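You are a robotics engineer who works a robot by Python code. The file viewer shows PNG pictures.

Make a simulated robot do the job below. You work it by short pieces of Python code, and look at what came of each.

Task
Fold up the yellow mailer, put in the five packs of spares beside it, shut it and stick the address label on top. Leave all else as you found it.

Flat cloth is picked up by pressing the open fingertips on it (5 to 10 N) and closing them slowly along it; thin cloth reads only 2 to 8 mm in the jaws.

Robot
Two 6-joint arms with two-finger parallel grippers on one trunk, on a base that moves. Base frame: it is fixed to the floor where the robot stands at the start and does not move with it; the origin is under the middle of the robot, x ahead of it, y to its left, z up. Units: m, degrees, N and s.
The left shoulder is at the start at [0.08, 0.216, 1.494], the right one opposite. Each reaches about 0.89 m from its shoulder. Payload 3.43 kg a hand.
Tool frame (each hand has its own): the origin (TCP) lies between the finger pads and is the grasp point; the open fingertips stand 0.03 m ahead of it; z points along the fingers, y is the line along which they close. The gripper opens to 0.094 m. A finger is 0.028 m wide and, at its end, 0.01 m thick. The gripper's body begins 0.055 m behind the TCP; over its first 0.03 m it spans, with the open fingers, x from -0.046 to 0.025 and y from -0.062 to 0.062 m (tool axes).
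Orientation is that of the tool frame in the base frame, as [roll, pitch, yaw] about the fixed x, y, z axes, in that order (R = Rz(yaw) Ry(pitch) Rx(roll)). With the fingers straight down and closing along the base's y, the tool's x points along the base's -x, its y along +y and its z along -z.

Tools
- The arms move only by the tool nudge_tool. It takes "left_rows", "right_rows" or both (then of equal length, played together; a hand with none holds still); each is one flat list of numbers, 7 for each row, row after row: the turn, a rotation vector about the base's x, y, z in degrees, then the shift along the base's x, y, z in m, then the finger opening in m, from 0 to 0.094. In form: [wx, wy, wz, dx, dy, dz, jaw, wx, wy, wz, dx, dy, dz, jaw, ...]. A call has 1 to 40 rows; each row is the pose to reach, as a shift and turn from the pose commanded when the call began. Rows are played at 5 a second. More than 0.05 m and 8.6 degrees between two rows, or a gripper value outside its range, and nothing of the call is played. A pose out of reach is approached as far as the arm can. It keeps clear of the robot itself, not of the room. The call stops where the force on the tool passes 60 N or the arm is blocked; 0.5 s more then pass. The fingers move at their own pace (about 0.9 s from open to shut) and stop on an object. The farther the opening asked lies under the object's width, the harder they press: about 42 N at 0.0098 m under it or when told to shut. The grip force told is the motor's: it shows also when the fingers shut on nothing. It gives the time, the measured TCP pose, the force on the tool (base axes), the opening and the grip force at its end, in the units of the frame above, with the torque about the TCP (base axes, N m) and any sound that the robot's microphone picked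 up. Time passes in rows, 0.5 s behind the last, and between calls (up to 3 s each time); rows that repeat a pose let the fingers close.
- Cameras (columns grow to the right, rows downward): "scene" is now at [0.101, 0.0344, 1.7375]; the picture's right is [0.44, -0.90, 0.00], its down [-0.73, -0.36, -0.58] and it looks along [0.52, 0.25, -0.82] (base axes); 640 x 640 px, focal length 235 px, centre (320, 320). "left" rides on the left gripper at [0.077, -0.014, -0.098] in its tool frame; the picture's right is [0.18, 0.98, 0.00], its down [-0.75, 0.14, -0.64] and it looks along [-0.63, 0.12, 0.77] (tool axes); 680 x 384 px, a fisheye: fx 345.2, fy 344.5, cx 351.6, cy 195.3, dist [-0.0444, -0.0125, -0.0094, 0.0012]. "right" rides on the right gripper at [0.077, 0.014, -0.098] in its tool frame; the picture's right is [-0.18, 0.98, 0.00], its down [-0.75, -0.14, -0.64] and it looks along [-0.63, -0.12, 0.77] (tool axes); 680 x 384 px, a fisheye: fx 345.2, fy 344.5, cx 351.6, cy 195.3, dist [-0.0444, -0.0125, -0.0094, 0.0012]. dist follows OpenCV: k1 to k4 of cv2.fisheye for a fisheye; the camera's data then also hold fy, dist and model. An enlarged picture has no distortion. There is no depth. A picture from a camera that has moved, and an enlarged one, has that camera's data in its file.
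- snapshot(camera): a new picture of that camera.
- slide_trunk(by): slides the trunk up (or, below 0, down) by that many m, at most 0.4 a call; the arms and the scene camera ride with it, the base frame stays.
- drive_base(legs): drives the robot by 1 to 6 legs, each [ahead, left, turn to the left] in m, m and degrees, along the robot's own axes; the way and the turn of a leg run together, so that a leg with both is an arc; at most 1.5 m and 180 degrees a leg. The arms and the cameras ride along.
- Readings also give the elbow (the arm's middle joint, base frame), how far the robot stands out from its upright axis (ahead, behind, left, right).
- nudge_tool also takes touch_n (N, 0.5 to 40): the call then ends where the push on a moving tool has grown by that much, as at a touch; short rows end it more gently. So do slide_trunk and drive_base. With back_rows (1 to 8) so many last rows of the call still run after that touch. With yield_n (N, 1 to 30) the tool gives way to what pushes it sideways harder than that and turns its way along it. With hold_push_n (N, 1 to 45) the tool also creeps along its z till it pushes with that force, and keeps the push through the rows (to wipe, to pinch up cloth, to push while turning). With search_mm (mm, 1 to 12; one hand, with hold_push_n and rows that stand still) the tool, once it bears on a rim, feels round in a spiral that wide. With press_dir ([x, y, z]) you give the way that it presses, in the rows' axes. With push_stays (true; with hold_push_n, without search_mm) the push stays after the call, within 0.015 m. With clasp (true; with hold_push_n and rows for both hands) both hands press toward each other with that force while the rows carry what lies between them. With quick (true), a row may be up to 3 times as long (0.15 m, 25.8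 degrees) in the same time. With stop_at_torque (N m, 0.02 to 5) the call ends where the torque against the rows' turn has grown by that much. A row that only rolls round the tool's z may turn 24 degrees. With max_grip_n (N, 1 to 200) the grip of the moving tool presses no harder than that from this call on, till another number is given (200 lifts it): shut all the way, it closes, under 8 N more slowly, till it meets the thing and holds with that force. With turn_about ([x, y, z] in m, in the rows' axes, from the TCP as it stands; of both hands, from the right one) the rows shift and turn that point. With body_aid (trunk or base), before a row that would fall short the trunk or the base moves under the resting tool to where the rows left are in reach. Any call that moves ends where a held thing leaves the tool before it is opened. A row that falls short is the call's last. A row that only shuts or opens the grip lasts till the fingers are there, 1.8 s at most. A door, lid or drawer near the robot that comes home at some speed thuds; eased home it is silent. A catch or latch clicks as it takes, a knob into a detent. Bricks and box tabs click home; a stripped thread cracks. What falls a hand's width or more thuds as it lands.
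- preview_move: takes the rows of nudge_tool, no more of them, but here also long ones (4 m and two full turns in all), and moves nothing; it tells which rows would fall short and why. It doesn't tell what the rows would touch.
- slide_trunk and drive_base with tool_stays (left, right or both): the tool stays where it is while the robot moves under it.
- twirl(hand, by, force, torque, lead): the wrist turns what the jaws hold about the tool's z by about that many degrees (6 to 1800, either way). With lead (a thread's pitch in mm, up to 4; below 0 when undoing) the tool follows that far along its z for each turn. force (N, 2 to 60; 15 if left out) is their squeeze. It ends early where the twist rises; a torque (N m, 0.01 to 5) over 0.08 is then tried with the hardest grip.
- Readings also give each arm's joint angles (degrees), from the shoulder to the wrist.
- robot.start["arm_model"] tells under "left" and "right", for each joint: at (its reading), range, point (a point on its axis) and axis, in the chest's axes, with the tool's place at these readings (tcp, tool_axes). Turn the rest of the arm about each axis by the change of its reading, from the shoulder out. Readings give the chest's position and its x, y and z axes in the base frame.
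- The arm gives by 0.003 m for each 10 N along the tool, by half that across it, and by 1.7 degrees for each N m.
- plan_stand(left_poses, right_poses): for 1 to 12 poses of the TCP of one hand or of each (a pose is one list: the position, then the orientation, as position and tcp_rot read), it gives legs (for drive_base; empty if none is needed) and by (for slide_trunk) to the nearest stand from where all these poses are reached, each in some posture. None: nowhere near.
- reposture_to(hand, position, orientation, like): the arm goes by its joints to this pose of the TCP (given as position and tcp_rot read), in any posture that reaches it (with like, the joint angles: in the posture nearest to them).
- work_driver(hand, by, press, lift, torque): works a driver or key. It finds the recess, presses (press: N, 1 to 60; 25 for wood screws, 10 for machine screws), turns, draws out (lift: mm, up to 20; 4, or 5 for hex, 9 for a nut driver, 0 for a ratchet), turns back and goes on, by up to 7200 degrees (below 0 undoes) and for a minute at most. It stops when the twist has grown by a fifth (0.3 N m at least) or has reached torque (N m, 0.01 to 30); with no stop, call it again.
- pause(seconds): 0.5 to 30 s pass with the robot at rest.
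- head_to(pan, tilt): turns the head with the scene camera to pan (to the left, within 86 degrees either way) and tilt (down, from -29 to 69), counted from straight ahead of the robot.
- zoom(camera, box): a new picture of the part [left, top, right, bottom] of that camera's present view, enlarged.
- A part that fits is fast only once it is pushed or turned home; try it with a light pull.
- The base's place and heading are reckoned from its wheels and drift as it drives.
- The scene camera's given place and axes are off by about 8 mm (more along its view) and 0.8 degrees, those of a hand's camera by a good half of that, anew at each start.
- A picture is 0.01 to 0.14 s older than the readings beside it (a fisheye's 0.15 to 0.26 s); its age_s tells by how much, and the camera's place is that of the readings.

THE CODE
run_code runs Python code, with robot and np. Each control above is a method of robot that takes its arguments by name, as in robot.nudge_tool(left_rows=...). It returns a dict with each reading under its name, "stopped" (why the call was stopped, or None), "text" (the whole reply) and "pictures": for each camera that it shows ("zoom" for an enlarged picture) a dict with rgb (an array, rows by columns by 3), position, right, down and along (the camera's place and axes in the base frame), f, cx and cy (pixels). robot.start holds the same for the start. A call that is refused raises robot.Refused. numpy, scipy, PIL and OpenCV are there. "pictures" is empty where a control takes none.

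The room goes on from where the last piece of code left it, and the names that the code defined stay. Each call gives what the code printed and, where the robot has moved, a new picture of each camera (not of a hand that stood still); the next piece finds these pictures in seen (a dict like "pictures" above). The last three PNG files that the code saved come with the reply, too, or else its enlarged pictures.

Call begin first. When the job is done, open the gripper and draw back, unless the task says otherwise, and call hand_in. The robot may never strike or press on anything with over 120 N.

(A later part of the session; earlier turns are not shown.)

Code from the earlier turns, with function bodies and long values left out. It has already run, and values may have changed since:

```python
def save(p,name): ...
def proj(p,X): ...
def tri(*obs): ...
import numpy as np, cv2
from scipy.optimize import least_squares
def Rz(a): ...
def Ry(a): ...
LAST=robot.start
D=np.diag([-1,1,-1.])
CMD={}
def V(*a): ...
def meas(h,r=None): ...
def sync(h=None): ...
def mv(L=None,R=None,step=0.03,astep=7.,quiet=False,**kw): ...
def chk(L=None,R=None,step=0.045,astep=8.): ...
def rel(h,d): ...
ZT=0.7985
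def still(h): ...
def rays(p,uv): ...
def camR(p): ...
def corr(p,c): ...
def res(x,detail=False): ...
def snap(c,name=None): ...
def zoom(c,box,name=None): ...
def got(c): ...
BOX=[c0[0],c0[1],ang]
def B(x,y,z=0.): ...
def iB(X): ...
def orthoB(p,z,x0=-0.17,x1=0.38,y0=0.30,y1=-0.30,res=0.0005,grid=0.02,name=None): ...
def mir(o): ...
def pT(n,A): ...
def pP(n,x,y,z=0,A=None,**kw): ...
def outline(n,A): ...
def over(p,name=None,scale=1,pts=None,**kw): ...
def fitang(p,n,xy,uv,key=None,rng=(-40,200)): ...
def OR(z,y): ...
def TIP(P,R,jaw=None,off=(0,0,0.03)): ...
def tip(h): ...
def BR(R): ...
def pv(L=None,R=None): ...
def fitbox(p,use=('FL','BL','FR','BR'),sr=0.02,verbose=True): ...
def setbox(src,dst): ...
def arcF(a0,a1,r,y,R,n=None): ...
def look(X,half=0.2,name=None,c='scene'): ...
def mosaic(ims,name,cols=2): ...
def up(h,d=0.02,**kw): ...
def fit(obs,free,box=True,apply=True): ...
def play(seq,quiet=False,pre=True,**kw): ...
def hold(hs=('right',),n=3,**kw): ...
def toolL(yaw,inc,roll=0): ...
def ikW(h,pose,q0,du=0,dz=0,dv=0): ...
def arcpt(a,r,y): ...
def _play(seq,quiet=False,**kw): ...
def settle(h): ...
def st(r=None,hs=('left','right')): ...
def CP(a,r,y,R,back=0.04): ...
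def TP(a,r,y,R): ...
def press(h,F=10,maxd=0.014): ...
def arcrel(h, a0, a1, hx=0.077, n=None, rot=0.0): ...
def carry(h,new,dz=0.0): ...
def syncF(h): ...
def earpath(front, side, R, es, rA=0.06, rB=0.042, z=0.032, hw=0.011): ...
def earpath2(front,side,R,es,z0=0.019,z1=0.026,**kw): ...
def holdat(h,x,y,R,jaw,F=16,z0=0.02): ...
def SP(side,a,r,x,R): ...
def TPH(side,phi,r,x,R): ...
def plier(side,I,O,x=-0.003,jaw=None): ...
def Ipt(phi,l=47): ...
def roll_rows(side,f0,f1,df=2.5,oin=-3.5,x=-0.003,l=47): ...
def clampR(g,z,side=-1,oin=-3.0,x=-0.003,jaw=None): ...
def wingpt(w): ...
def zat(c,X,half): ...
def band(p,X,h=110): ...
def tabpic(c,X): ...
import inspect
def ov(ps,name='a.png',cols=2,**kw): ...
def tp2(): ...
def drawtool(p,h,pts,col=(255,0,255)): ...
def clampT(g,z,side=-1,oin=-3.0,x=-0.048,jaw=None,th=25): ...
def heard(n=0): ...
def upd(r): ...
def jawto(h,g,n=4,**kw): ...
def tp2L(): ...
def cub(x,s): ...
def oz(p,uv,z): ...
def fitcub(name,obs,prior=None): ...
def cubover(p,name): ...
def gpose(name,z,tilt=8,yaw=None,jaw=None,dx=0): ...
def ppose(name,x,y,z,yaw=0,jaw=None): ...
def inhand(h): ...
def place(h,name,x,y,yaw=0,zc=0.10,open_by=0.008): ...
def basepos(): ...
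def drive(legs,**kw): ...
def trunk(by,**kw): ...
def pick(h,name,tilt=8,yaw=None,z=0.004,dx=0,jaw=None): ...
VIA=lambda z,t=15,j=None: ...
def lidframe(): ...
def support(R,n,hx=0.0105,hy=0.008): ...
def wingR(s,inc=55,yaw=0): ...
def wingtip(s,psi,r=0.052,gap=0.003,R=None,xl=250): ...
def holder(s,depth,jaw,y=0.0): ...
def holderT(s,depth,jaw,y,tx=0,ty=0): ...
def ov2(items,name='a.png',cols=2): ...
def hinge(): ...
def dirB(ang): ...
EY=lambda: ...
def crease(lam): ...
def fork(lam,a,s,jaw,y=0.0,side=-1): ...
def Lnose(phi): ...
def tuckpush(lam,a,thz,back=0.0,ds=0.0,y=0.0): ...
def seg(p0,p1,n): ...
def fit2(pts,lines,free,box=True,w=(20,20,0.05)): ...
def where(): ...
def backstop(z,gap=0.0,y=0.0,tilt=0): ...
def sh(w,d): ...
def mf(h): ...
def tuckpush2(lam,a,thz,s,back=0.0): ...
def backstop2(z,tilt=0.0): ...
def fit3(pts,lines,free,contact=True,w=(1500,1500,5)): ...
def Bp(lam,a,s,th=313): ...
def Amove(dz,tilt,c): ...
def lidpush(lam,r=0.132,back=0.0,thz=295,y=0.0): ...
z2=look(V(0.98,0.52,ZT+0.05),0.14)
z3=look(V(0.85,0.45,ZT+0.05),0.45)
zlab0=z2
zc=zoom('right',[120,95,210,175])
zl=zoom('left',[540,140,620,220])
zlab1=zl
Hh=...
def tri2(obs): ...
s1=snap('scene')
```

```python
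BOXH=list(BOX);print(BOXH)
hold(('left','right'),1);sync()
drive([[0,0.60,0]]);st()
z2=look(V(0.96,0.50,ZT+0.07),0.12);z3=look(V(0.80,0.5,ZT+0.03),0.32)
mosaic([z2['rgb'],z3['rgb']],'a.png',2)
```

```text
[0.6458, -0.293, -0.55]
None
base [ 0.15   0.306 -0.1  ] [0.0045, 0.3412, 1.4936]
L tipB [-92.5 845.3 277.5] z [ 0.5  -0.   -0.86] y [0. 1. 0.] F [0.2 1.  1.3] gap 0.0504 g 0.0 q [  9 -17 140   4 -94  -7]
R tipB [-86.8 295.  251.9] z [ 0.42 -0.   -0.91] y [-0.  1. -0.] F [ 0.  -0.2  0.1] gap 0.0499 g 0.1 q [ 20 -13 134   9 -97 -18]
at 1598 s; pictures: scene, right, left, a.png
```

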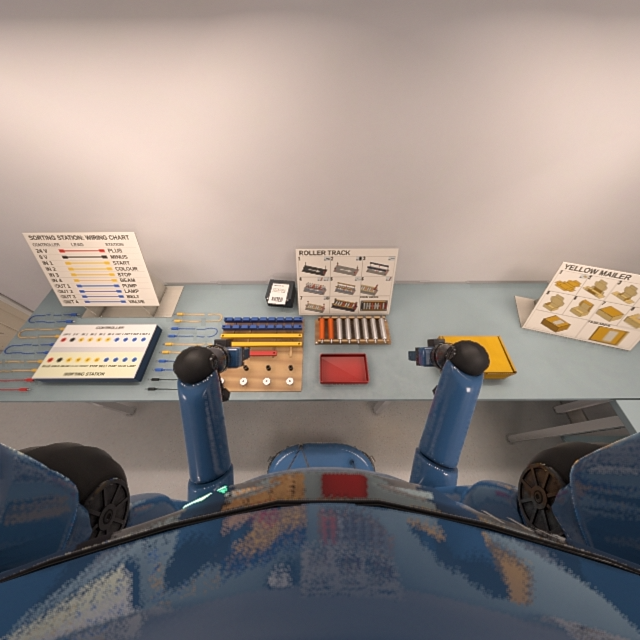

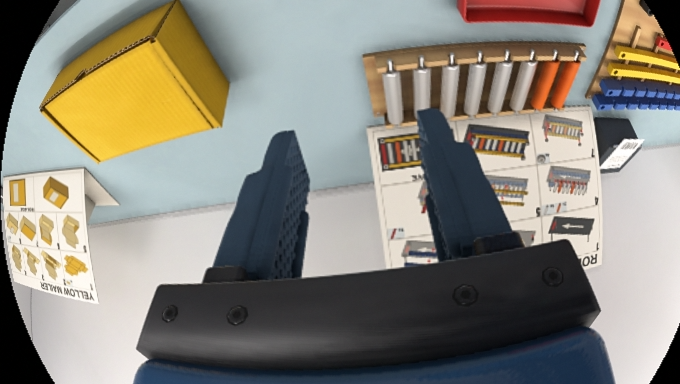

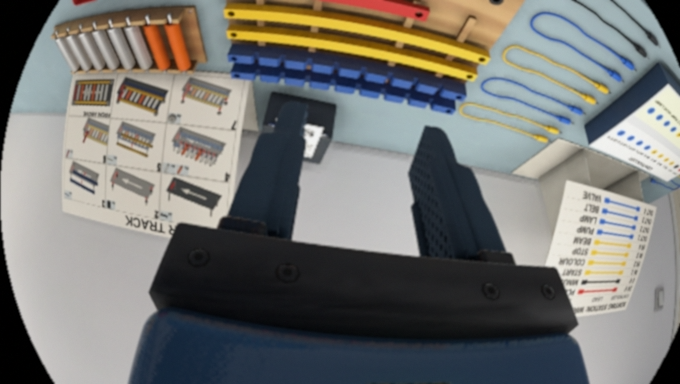

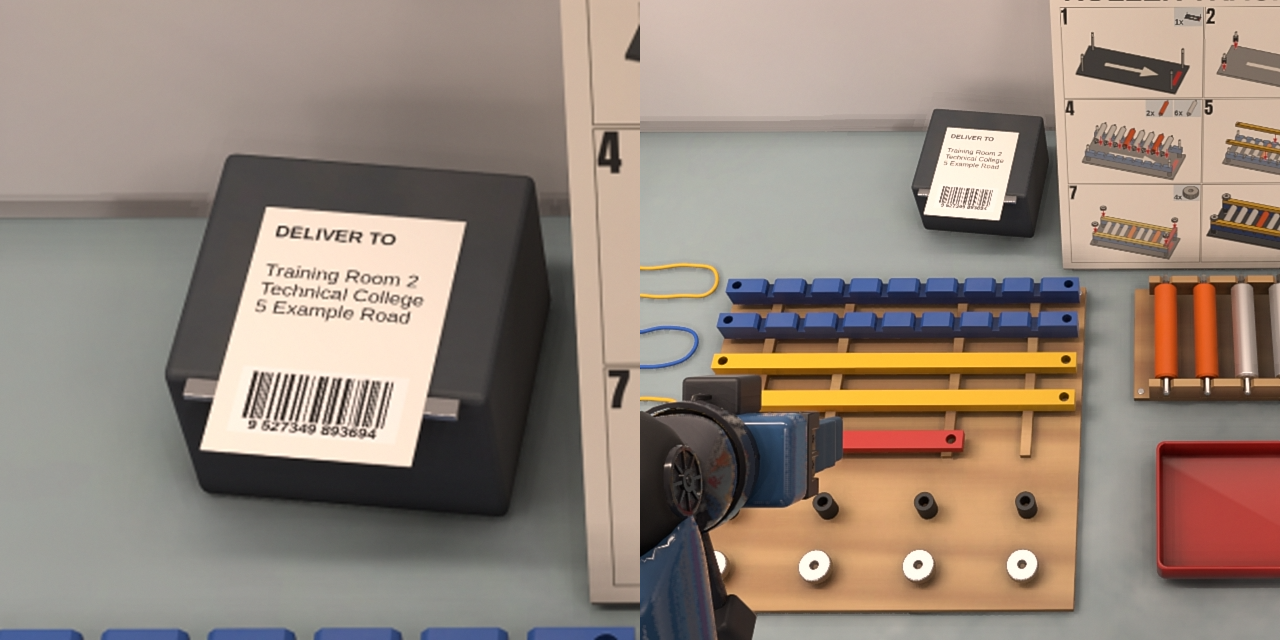

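```python
zlab0=z2;zbar0=z3
mv(L=TIP(V(0.80,0.50,ZT+0.22),Ry(-45)@D,0.094),quiet=True);hold(('left',),3);st(hs=('left',))
zlab1=zat('left',V(0.95,0.50,ZT+0.078),0.08);zbar1=zat('left',V(0.83,0.46,ZT+0.03),0.09)
zbar2=zat('right',V(0.83,0.46,ZT+0.04),0.12)
mosaic([zlab1['rgb'],zbar1['rgb'],zbar2['rgb']],'a.png',2)
```

```text
L tipB [145.5 793.4 220.2] z [ 0.71  0.   -0.71] y [-0.  1.  0.] F [-0.6 -0.1 -1. ] gap 0.0938 g 0.0 q [ -3   8  97  -3 -60   4]
at 1601 s; pictures: scene, left, a.png
```

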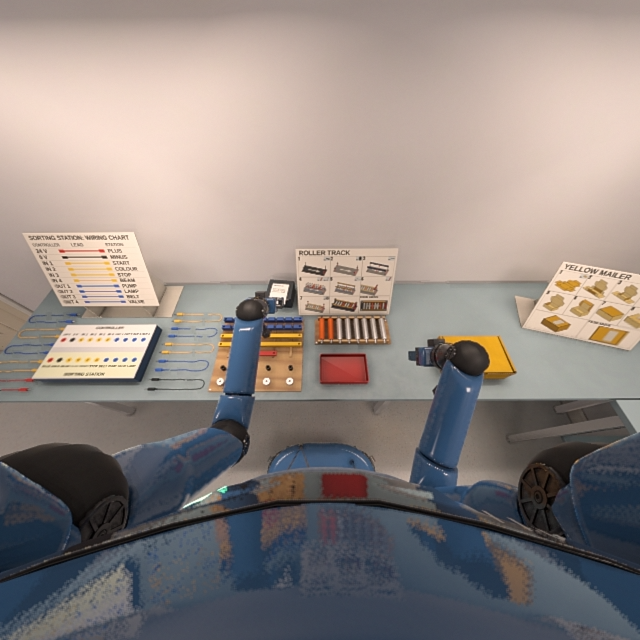

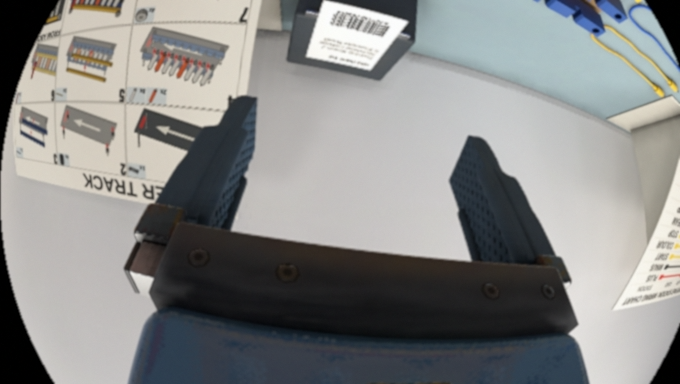

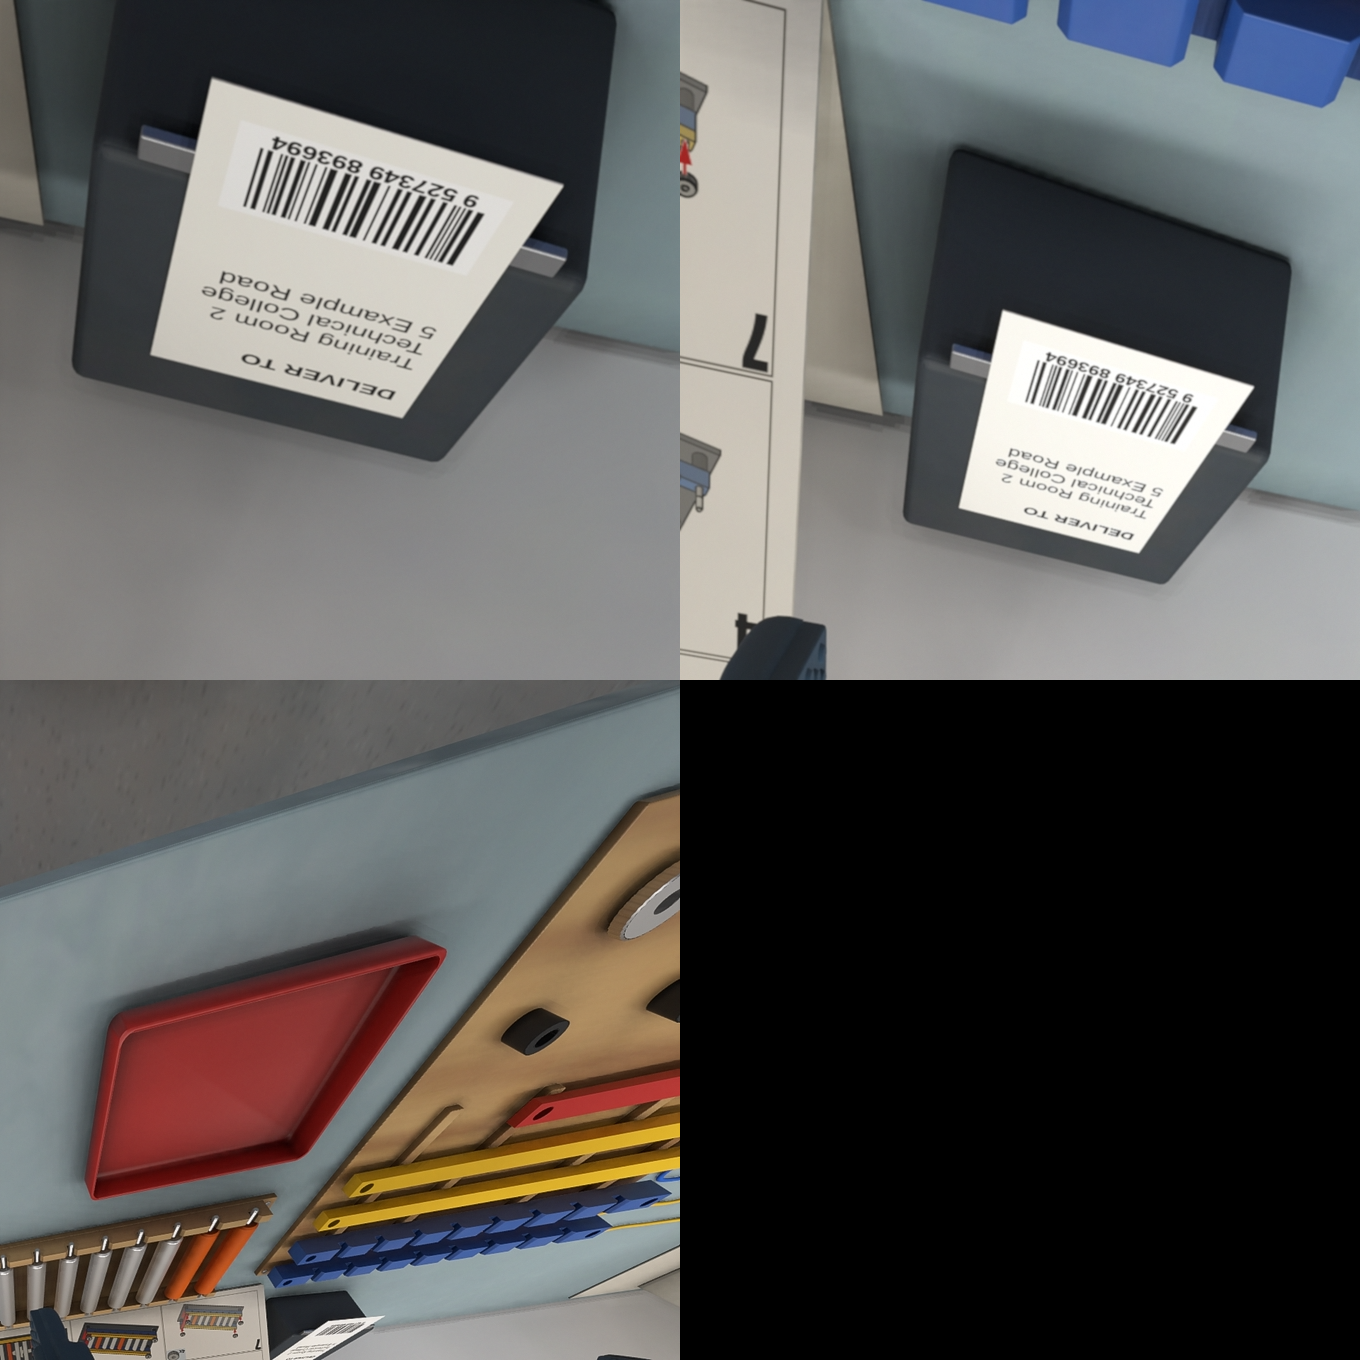

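```python
LAB={}
for n,a,b in (('BL',(200,450),(564,185)),('BR',(412,467),(212,77)),('TR',(467,223),(150,355)),('TL',(266,207),(403,418)),('barL',(185,393),(567,256)),('barR',(459,412),(141,134)),('dispR',(511,515),None)):
    if b is None: X,e=tri2([(zlab0,a),(zbar1,(275,151))])
    else: X,e=tri2([(zlab0,a),(zlab1,b)])
    LAB[n]=X;print(n,(X-V(0,0,ZT)).round(4),round(e,4))
for n,a,b in (('blue far',(428,283),(286,603)),('blue near',(427,318),(311,578)),('yel far',(426,359),(335,545)),('yel near',(426,398),(369,508)),('red',(311,439),(543,433)),('spacer',(385,500),(545,358)),('nut',(382,565),(674,222))):
    X,e=tri2([(zbar0,a),(zbar2,b)]);print(n,(X-V(0,0,ZT)).round(4),round(e,4))
# pose of the label from the hand camera alone (known size)
def labpt(x,a,b): return V(x[0],x[1],x[2])+Rz(x[3])@V(a*x[4],b*x[5]/2,0)
def f(x): return np.r_[np.concatenate([proj(zlab1,labpt(x,*s))[0]-uv for s,uv in (((0,1),(564,185)),((0,-1),(212,77)),((1,-1),(150,355)),((1,1),(403,418)))]),np.concatenate([proj(zlab0,labpt(x,*s))[0]-uv for s,uv in (((0,1),(200,450)),((0,-1),(412,467)),((1,-1),(467,223)),((1,1),(266,207)))])*0.5]
s=least_squares(f,[0.897,0.506,ZT+0.078,-6,0.116,0.076],x_scale=[.001,.001,.001,1,.001,.001]);print(s.x.round(4),s.x[2]-ZT,s.fun.round(1));LX=s.x
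```

```text
BL [0.8955 0.5395 0.0783] 0.0004
BR [0.8902 0.4645 0.0752] 0.0008
TR [1.0025 0.4519 0.0764] 0.0005
TL [1.0103 0.5277 0.077 ] 0.0002
barL [0.9243 0.5491 0.0742] 0.0006
barR [0.9175 0.4498 0.0712] 0.0004
dispR [ 0.9256  0.4396 -0.0026] 0.0014
blue far [0.8392 0.3948 0.0421] 0.0028
blue near [0.7971 0.3945 0.0432] 0.002
yel far [0.7564 0.3942 0.0362] 0.0028
yel near [0.7143 0.3926 0.0365] 0.0025
red [0.6776 0.4981 0.0279] 0.0027
spacer [0.6159 0.4259 0.0311] 0.002
nut [0.5595 0.4255 0.0274] 0.0032
[ 0.8934  0.5027  0.8752 -6.3859  0.114   0.0759] 0.07670860060869522 [ 0.2 -0.6 -0.8  0.2 -0.2 -0.2 -0.5 -0.4 -1.2 -0.9 -2.1 -0.5 -1.2 -0.4 -0.2 -0.2]
at 1601 s; pictures: none, as the robot has not moved
```

```python
def labR(yaw,th):
    z=Rz(yaw)@V(np.cos(np.radians(th)),0,-np.sin(np.radians(th)));x=Rz(yaw)@V(0,1,0);return np.c_[x,np.cross(z,x),z]
def labpose(back=0.0,jaw=0.024,th=18,dz=0.0015,ov_=0.020):
    R=labR(LX[3],th);return TIP(V(*LX[:3])+Rz(LX[3])@V(ov_,0,dz)-back*R[:,2],R,jaw)
wL_=[TIP(V(0.80,0.51,ZT+0.20),labR(-3,45),0.024),TIP(V(0.82,0.512,ZT+0.15),labR(-6,30),0.024),labpose(0.06),labpose(0.0)]
for dz in (0.06,0.14,0.20,0.26):
    c0=dict(CMD)
    try:
        CMD['left']=(c0['left'][0]+V(0,0,dz*0),c0['left'][1]);print(dz);chk(L=[wL_[0]]+sh(wL_,(0,0,dz)))
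    finally: CMD.update(c0)
```

```text
0.06
left 20 bad [(18, 0.005), (19, 0.015)] qend [   0.   23.   46.   80.   -6. -172.] min [  -3.    5.   46.   -2.  -67. -172.] max [  2.  23. 102.  80.  -6.  -5.] maxstep 47.0
0.14
left 22 bad [] qend [   1.   18.   65.   30.  -13. -121.] min [  -3.    6.   65.   -2.  -80. -121.] max [  2.  18. 112.  30. -13.  -5.] maxstep 16.0
0.2
left 23 bad [] qend [   1.   17.   78.   16.  -24. -107.] min [  -3.    7.   78.   -2.  -91. -107.] max [  2.  19. 116.  16. -24.  -5.] maxstep 16.0
0.26
left 24 bad [] qend [   1.   18.   88.   12.  -34. -102.] min [  -3.    7.   88.   -2. -100. -102.] max [  2.  26. 119.  12. -34.  -5.] maxstep 15.0
at 1601 s; pictures: none, as the robot has not moved
```

```python
mv(R=TIP(V(0.62,0.0,ZT+0.40),Ry(-45)@D,0.0),L=wL_[0],quiet=True)
trunk(-0.19,tool_stays='left');st()
mv(L=wL_[1:3],step=0.012,astep=3,quiet=True);hold(('left',),3);st(hs=('left',))
def labover(p,x=None,extra=()):
    x=LX if x is None else x;im=p['rgb'].copy()
    P_=[proj(p,labpt(x,*s))[0] for s in ((0,1),(0,-1),(1,-1),(1,1))]
    cv2.polylines(im,[np.round(P_).astype(np.int32)],True,(255,0,255),1,cv2.LINE_AA)
    for X in extra: u=proj(p,X)[0];cv2.circle(im,(int(u[0]),int(u[1])),3,(0,255,0),-1)
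    return im
zl=zat('left',V(0.91,0.50,ZT+0.078),0.06);zs=look(V(0.87,0.51,ZT+0.08),0.14)
mosaic([labover(zl,extra=[tip('left')]),labover(zs,extra=[tip('left')])],'a.png',2)
```

```text
None
chest [0.0041, 0.3408, 1.3053]
L tipB [147.3 803.6 200.9] z [ 0.71 -0.03 -0.71] y [ 0.71 -0.04  0.71] F [ 0.1 -0.  -0.2] gap 0.0241 g 0.0 q [  0  18 115   2 -89 -92]
R tipB [-29.1 293.5 210.3] z [ 0.71 -0.   -0.71] y [-0.  1. -0.] F [-0.   0.2 -0.4] gap 0.0 g 32.5 q [  21   -3  146   15 -100  -13]
L tipB [201.7 801.8  97.2] z [ 0.94 -0.11 -0.31] y [ 0.31 -0.03  0.95] F [-0.   0.7  0.2] gap 0.0241 g 0.0 q [   2    7   92   16  -29 -106]
at 1611 s; pictures: scene, right, left, a.png
```

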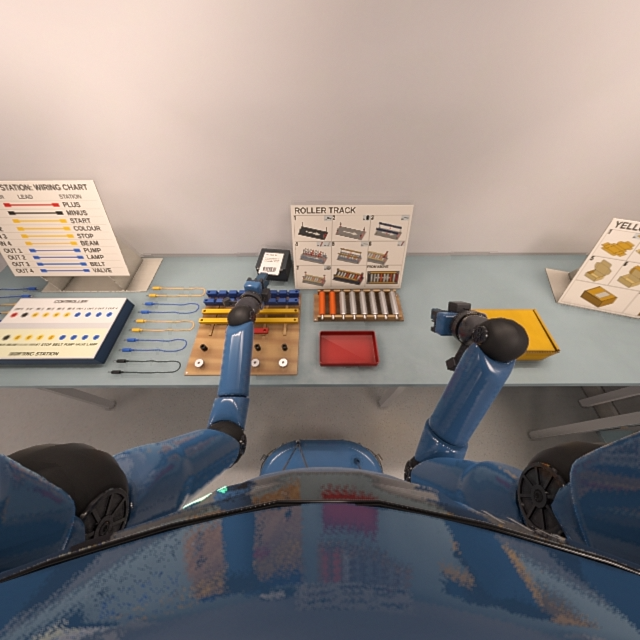

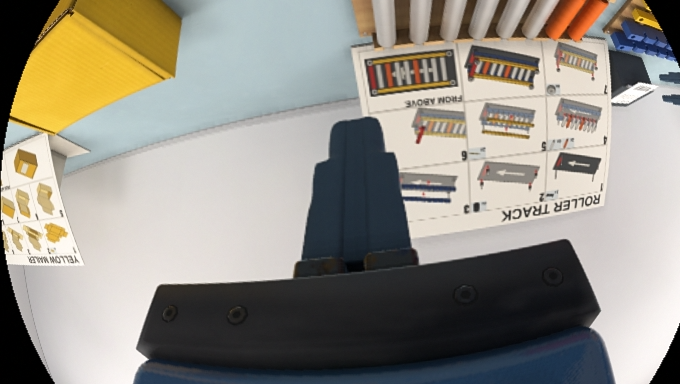

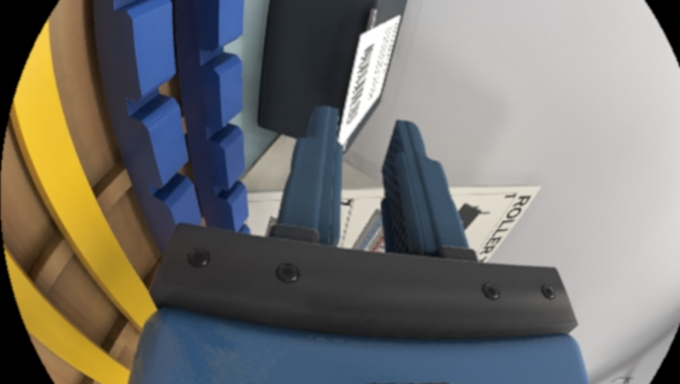

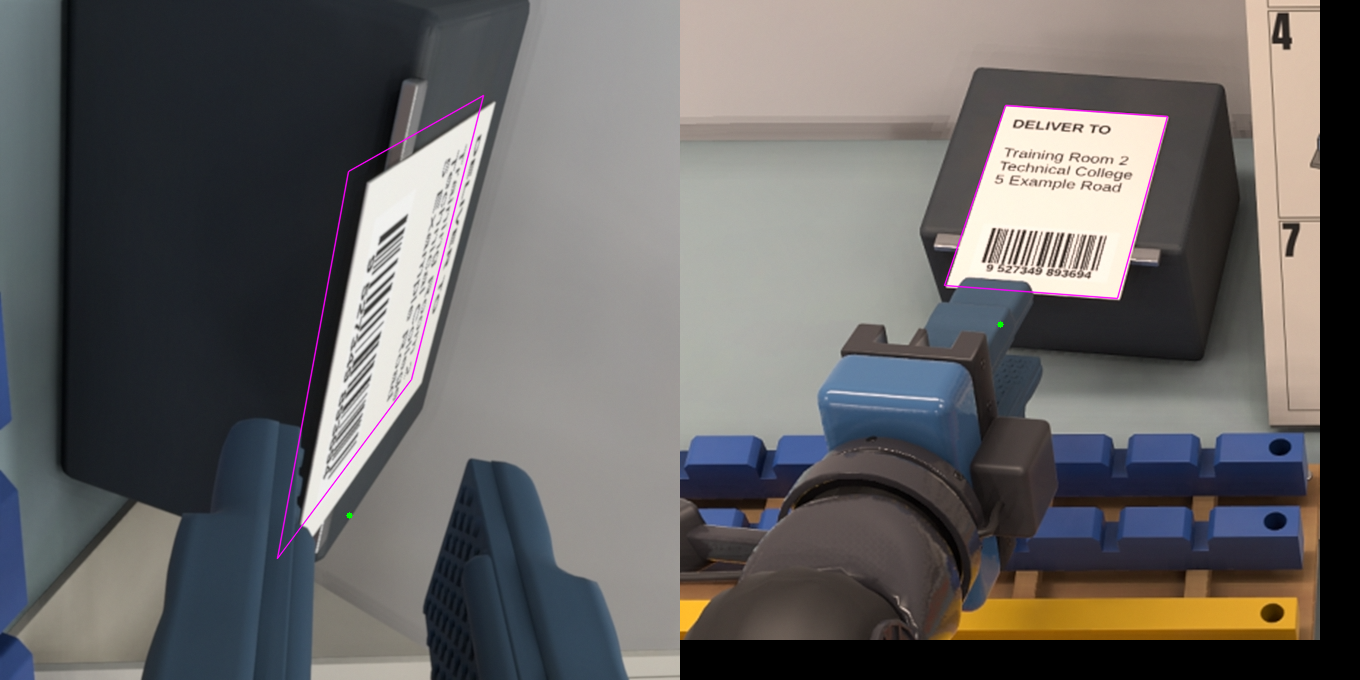

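```python
mv(L=labpose(0.028,jaw=0.028,dz=0.002),step=0.005,quiet=True);hold(('left',),4);st(hs=('left',))
p_,R_=meas('left');g=LAST['left_finger_gap']
ex=[p_+R_@V(x,y*g/2,0.03) for x in(-0.011,0.011) for y in(-1,1)]
zl=zat('left',V(0.90,0.50,ZT+0.08),0.045);zs=look(V(0.87,0.51,ZT+0.08),0.12)
zr=zat('right',V(0.87,0.50,ZT+0.08),0.09)
mosaic([labover(zl,extra=ex),labover(zs,extra=ex),labover(zr,extra=ex)],'a.png',2)
```

```text
L tipB [232.4 799.1  87.1] z [ 0.94 -0.11 -0.31] y [ 0.31 -0.03  0.95] F [ 0.7 -1.   0.4] gap 0.0279 g 0.0 q [   1   12   84   17  -26 -107]
at 1614 s; pictures: scene, left, a.png
```

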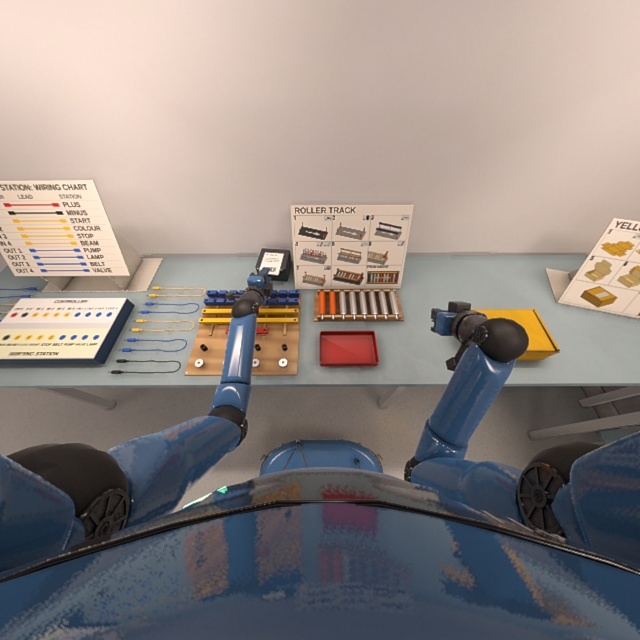

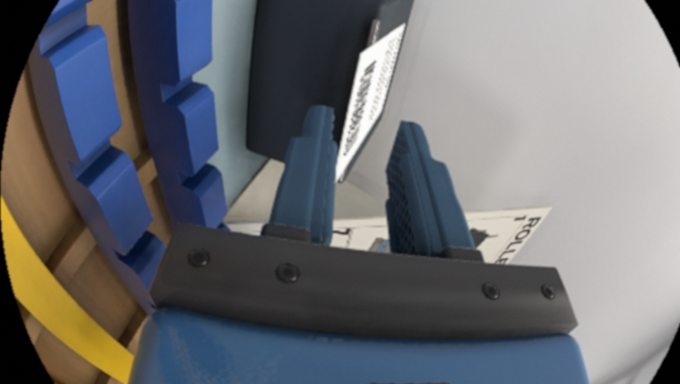

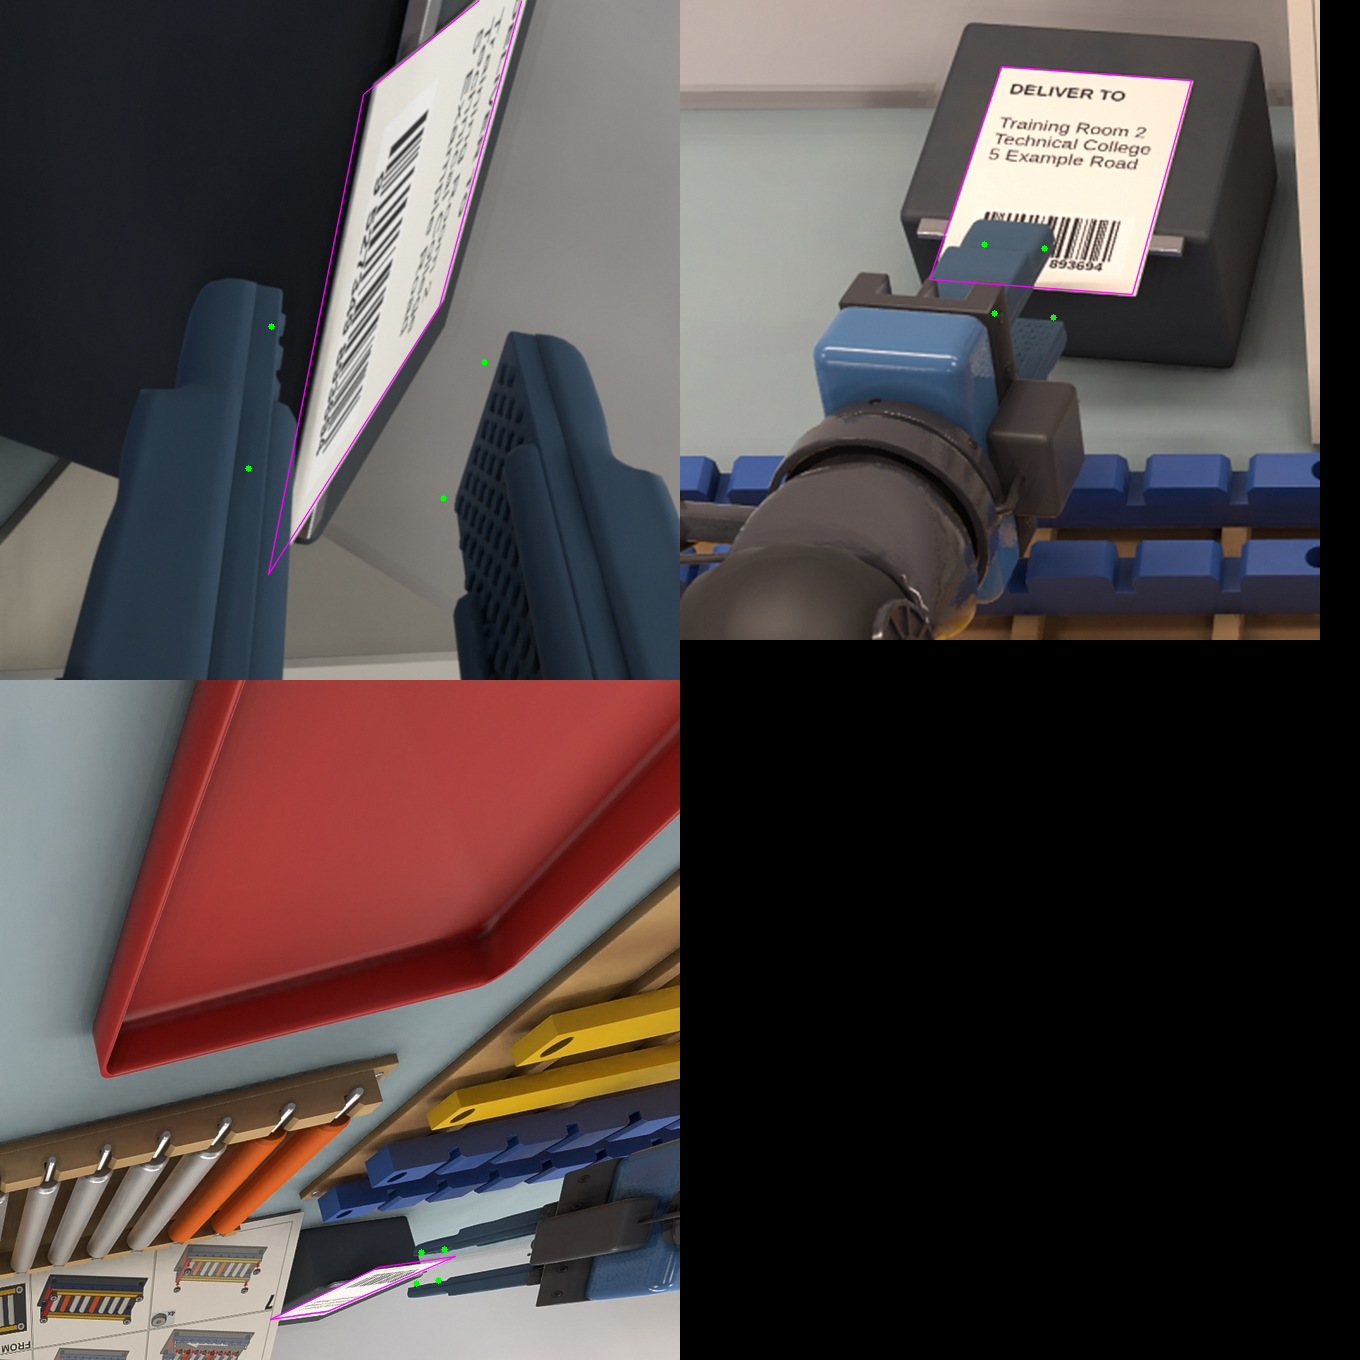

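```python
r=mv(L=labpose(0.001,jaw=0.028,dz=0.002),step=0.003,touch_n=3,quiet=True);print(r['stopped']);hold(('left',),3);st(hs=('left',))
zl0=zat('left',V(0.91,0.50,ZT+0.08),0.05)
if not r['stopped']:
    jawto('left',0.014,n=4);print(mf('left'));zl1=zat('left',V(0.91,0.50,ZT+0.08),0.05)
    jawto('left',0.006,n=4);print(mf('left'),LAST['left_finger_gap'],LAST['left_gripper_force']);zl2=zat('left',V(0.91,0.50,ZT+0.08),0.05)
    zr=zat('right',V(0.90,0.50,ZT+0.08),0.06)
    mosaic([zl0['rgb'],zl1['rgb'],zl2['rgb'],zr['rgb']],'a.png',2)
```

```text
None
L tipB [258.3 795.9  78.7] z [ 0.94 -0.11 -0.31] y [ 0.31 -0.03  0.95] F [ 0.2  0.7 -0.2] gap 0.0279 g 0.0 q [   1   17   76   18  -22 -108]
[0.13 0.16 0.21]
[ 0.11  0.08 -0.01] 0.0061 0.1
at 1620 s; pictures: scene, left, a.png
```

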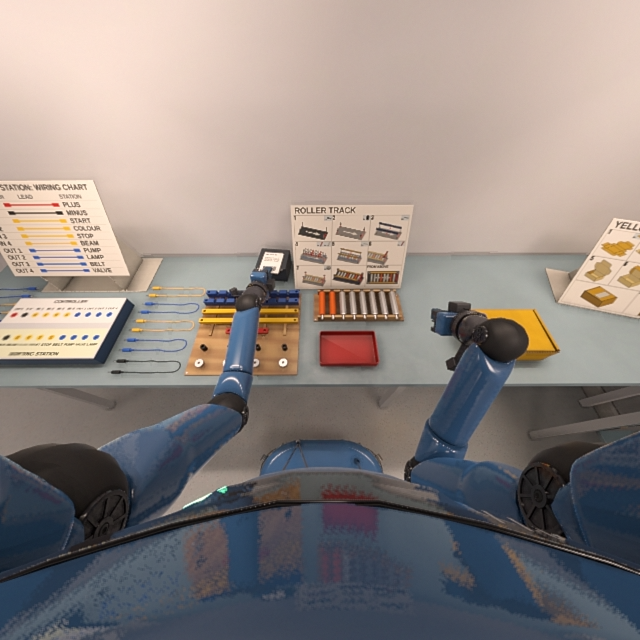

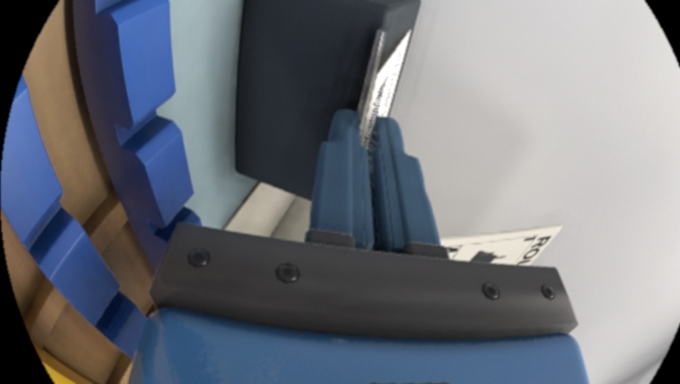

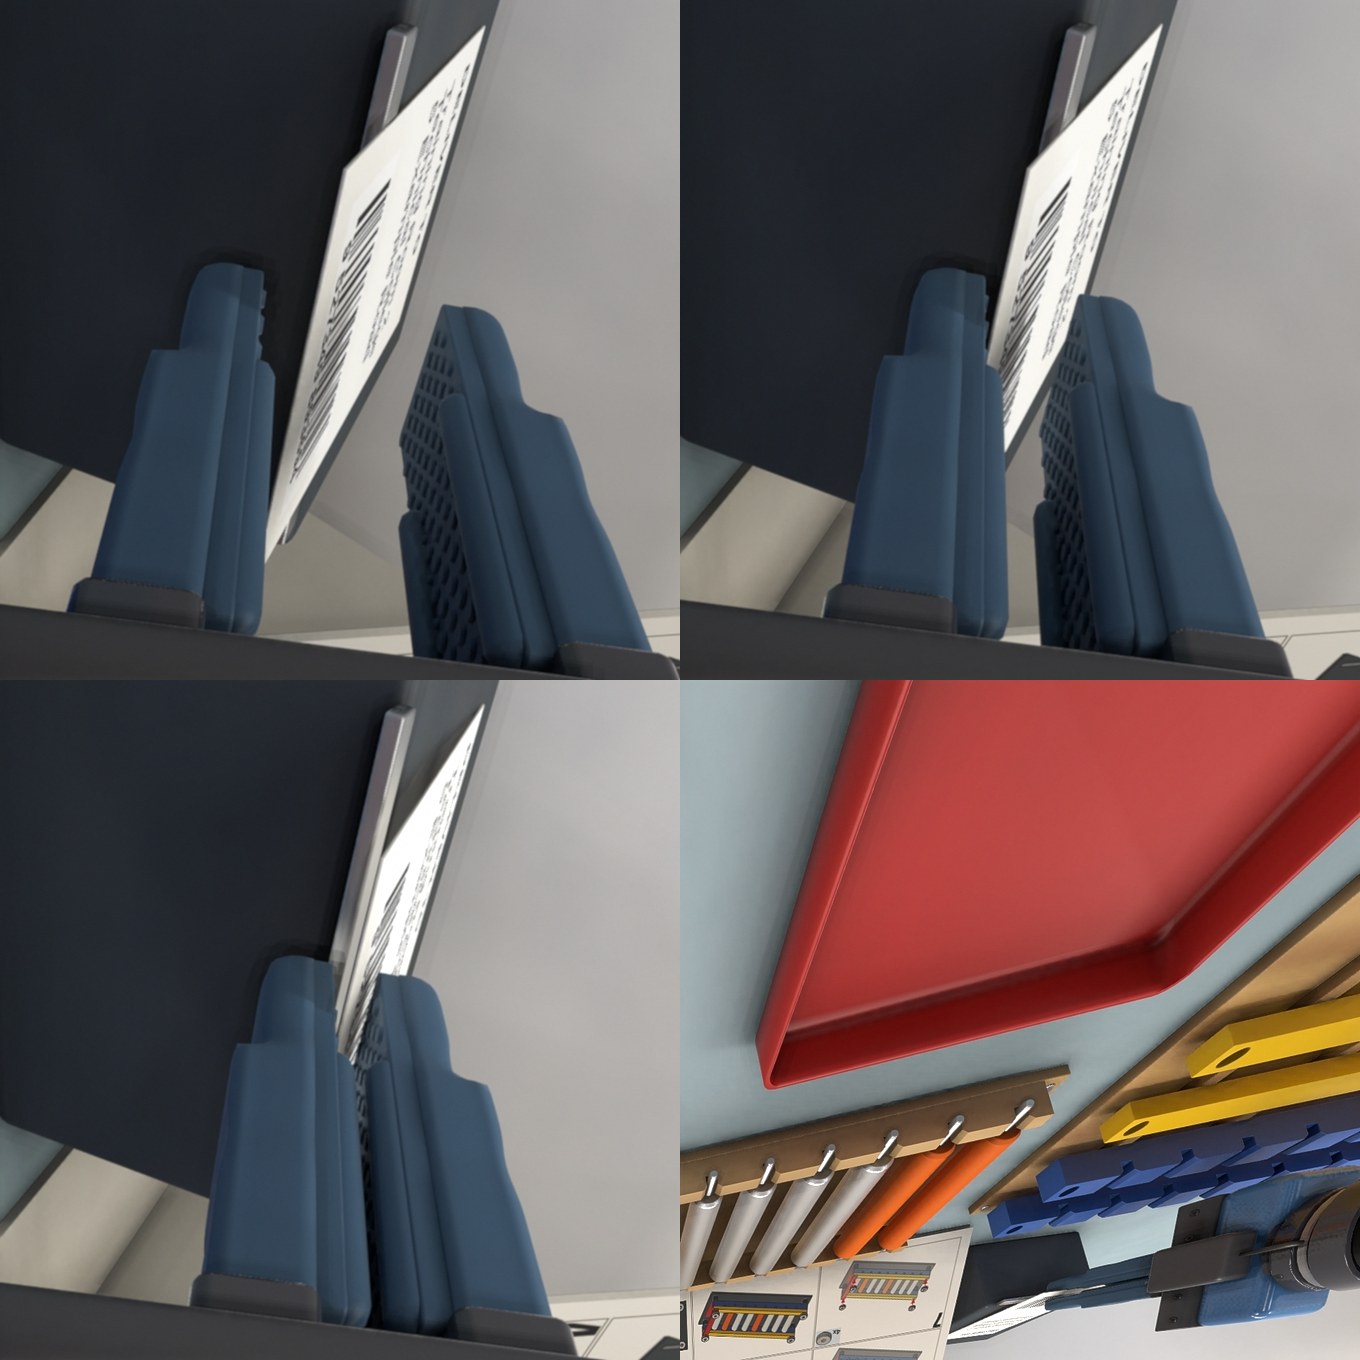

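```python
mv(L=(rel('left',[0.001,0,0.012]),None,0.006),step=0.003,quiet=True);hold(('left',),2);print(mf('left'),LAST['left_finger_gap'],LAST['left_gripper_force']);zl0=zat('left',V(0.93,0.50,ZT+0.085),0.06)
jawto('left',0.0,n=5,max_grip_n=200);print(mf('left'),LAST['left_finger_gap'],LAST['left_gripper_force']);zl1=zat('left',V(0.93,0.50,ZT+0.085),0.06)
r=mv(L=(rel('left',[0,0,0.014]),None),step=0.002,quiet=True);hold(('left',),3);print(r['stopped'],mf('left'),LAST['left_finger_gap'],LAST['left_gripper_force']);zl2=zat('left',V(0.93,0.50,ZT+0.085),0.06)
zs=look(V(0.93,0.51,ZT+0.09),0.10)
mosaic([zl0['rgb'],zl1['rgb'],zl2['rgb'],zs['rgb']],'a.png',2)
```

```text
[ 0.23 -0.2   0.47] 0.0061 0.0
[ 0.18 -0.01  6.61] 0.0 41.5
None [-0.    0.27  1.66] 0.0 39.1
at 1626 s; pictures: scene, left, a.png
```

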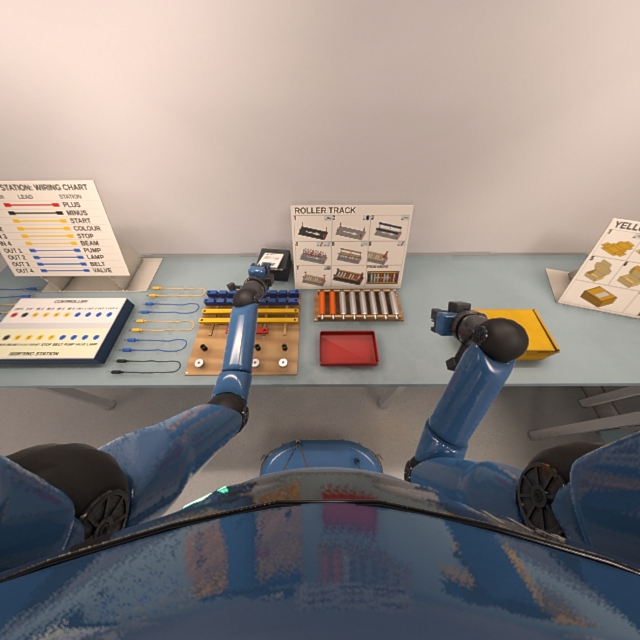

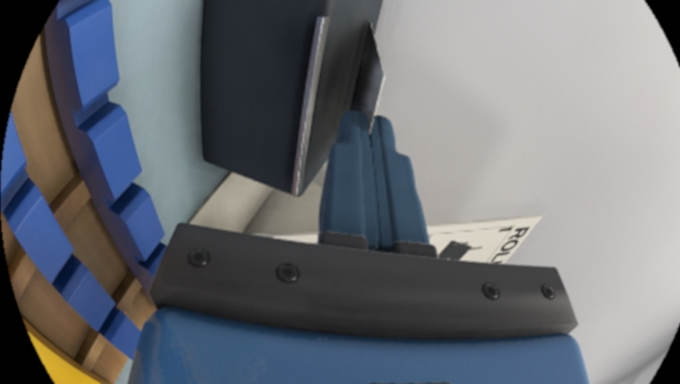

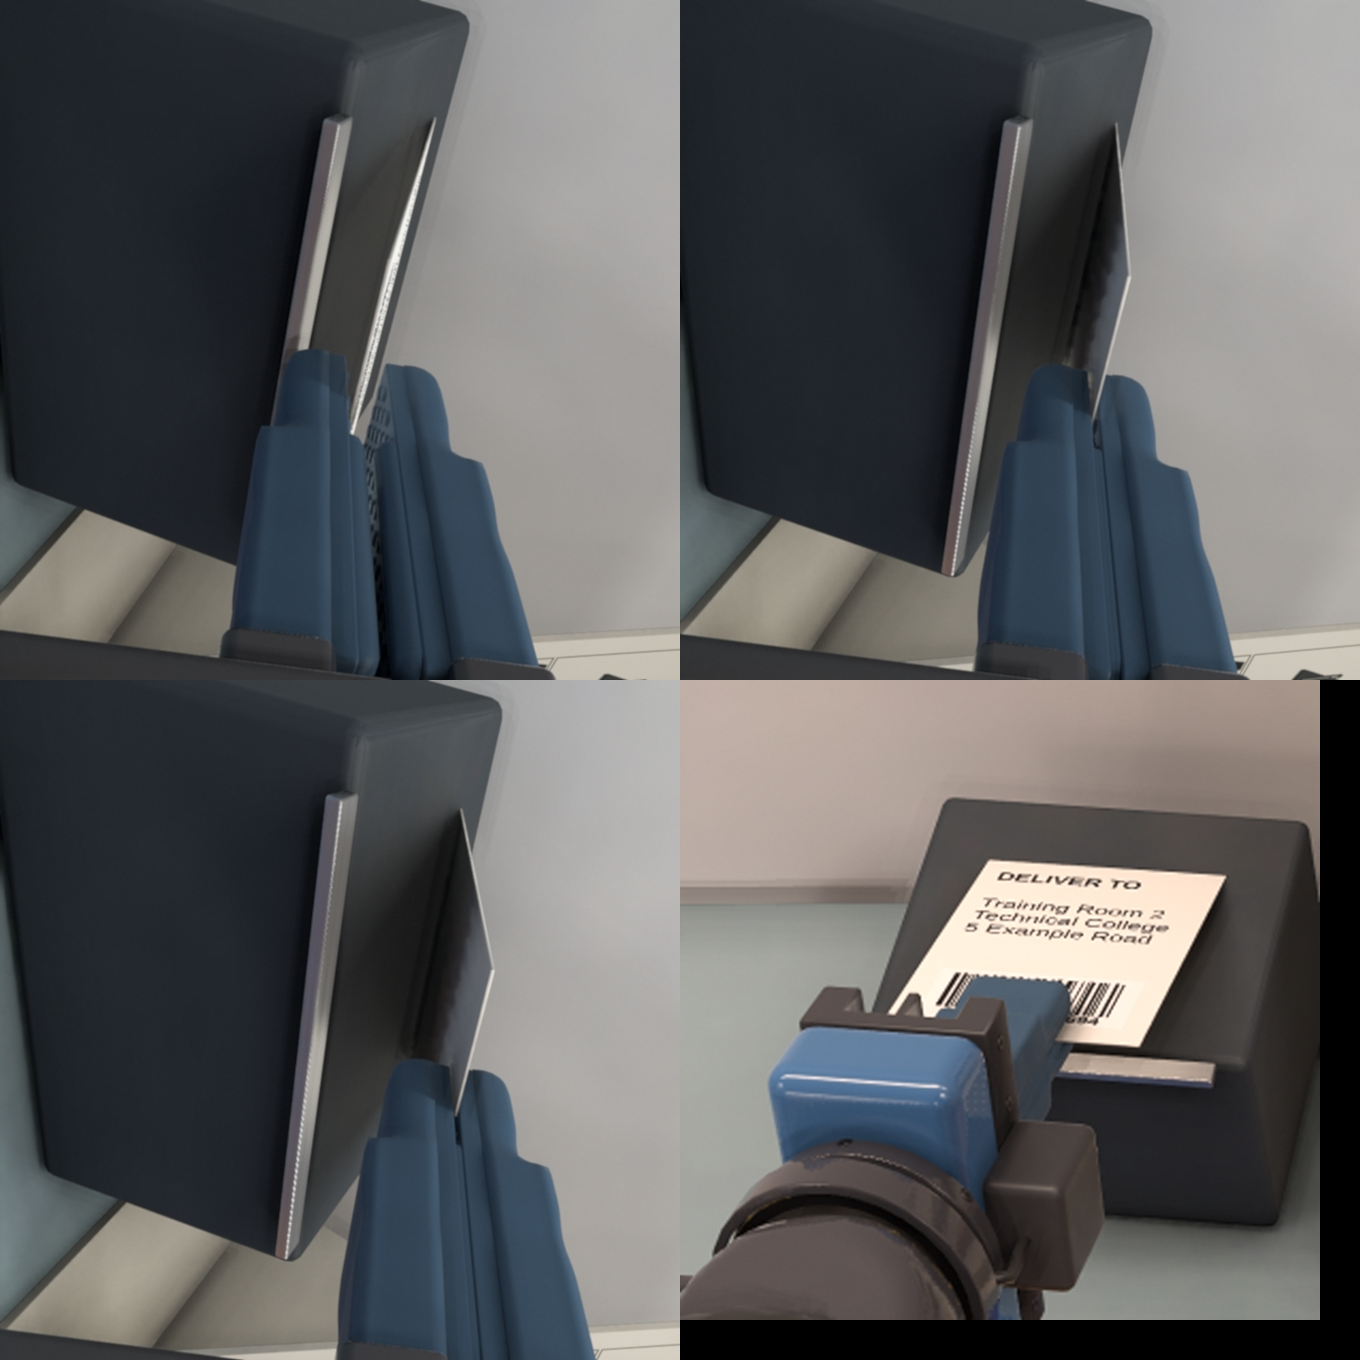

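```python
def labin(): return zoom('left',[310,0,450,170])
r=mv(L=(rel('left',[0,0,0.02]),None),step=0.003,quiet=True);hold(('left',),3);print(r['stopped'],mf('left'),LAST['left_gripper_force'])
a=labin();upd(robot.pause(seconds=4));b_=labin()
r=mv(L=[(rel('left',[-0.02,0.01,0.0]),None),(rel('left',[0,0,0.0]),None)],step=0.008,quiet=True);hold(('left',),2);c_=labin()
print(LAST['left_gripper_force'])
zs=look(V(0.93,0.51,ZT+0.11),0.10)
mosaic([a['rgb'],b_['rgb'],c_['rgb'],zs['rgb']],'a.png',2)
```

```text
None [ 0.1  -0.05 -0.22] 38.8
38.3
at 1635 s; pictures: scene, left, a.png
```

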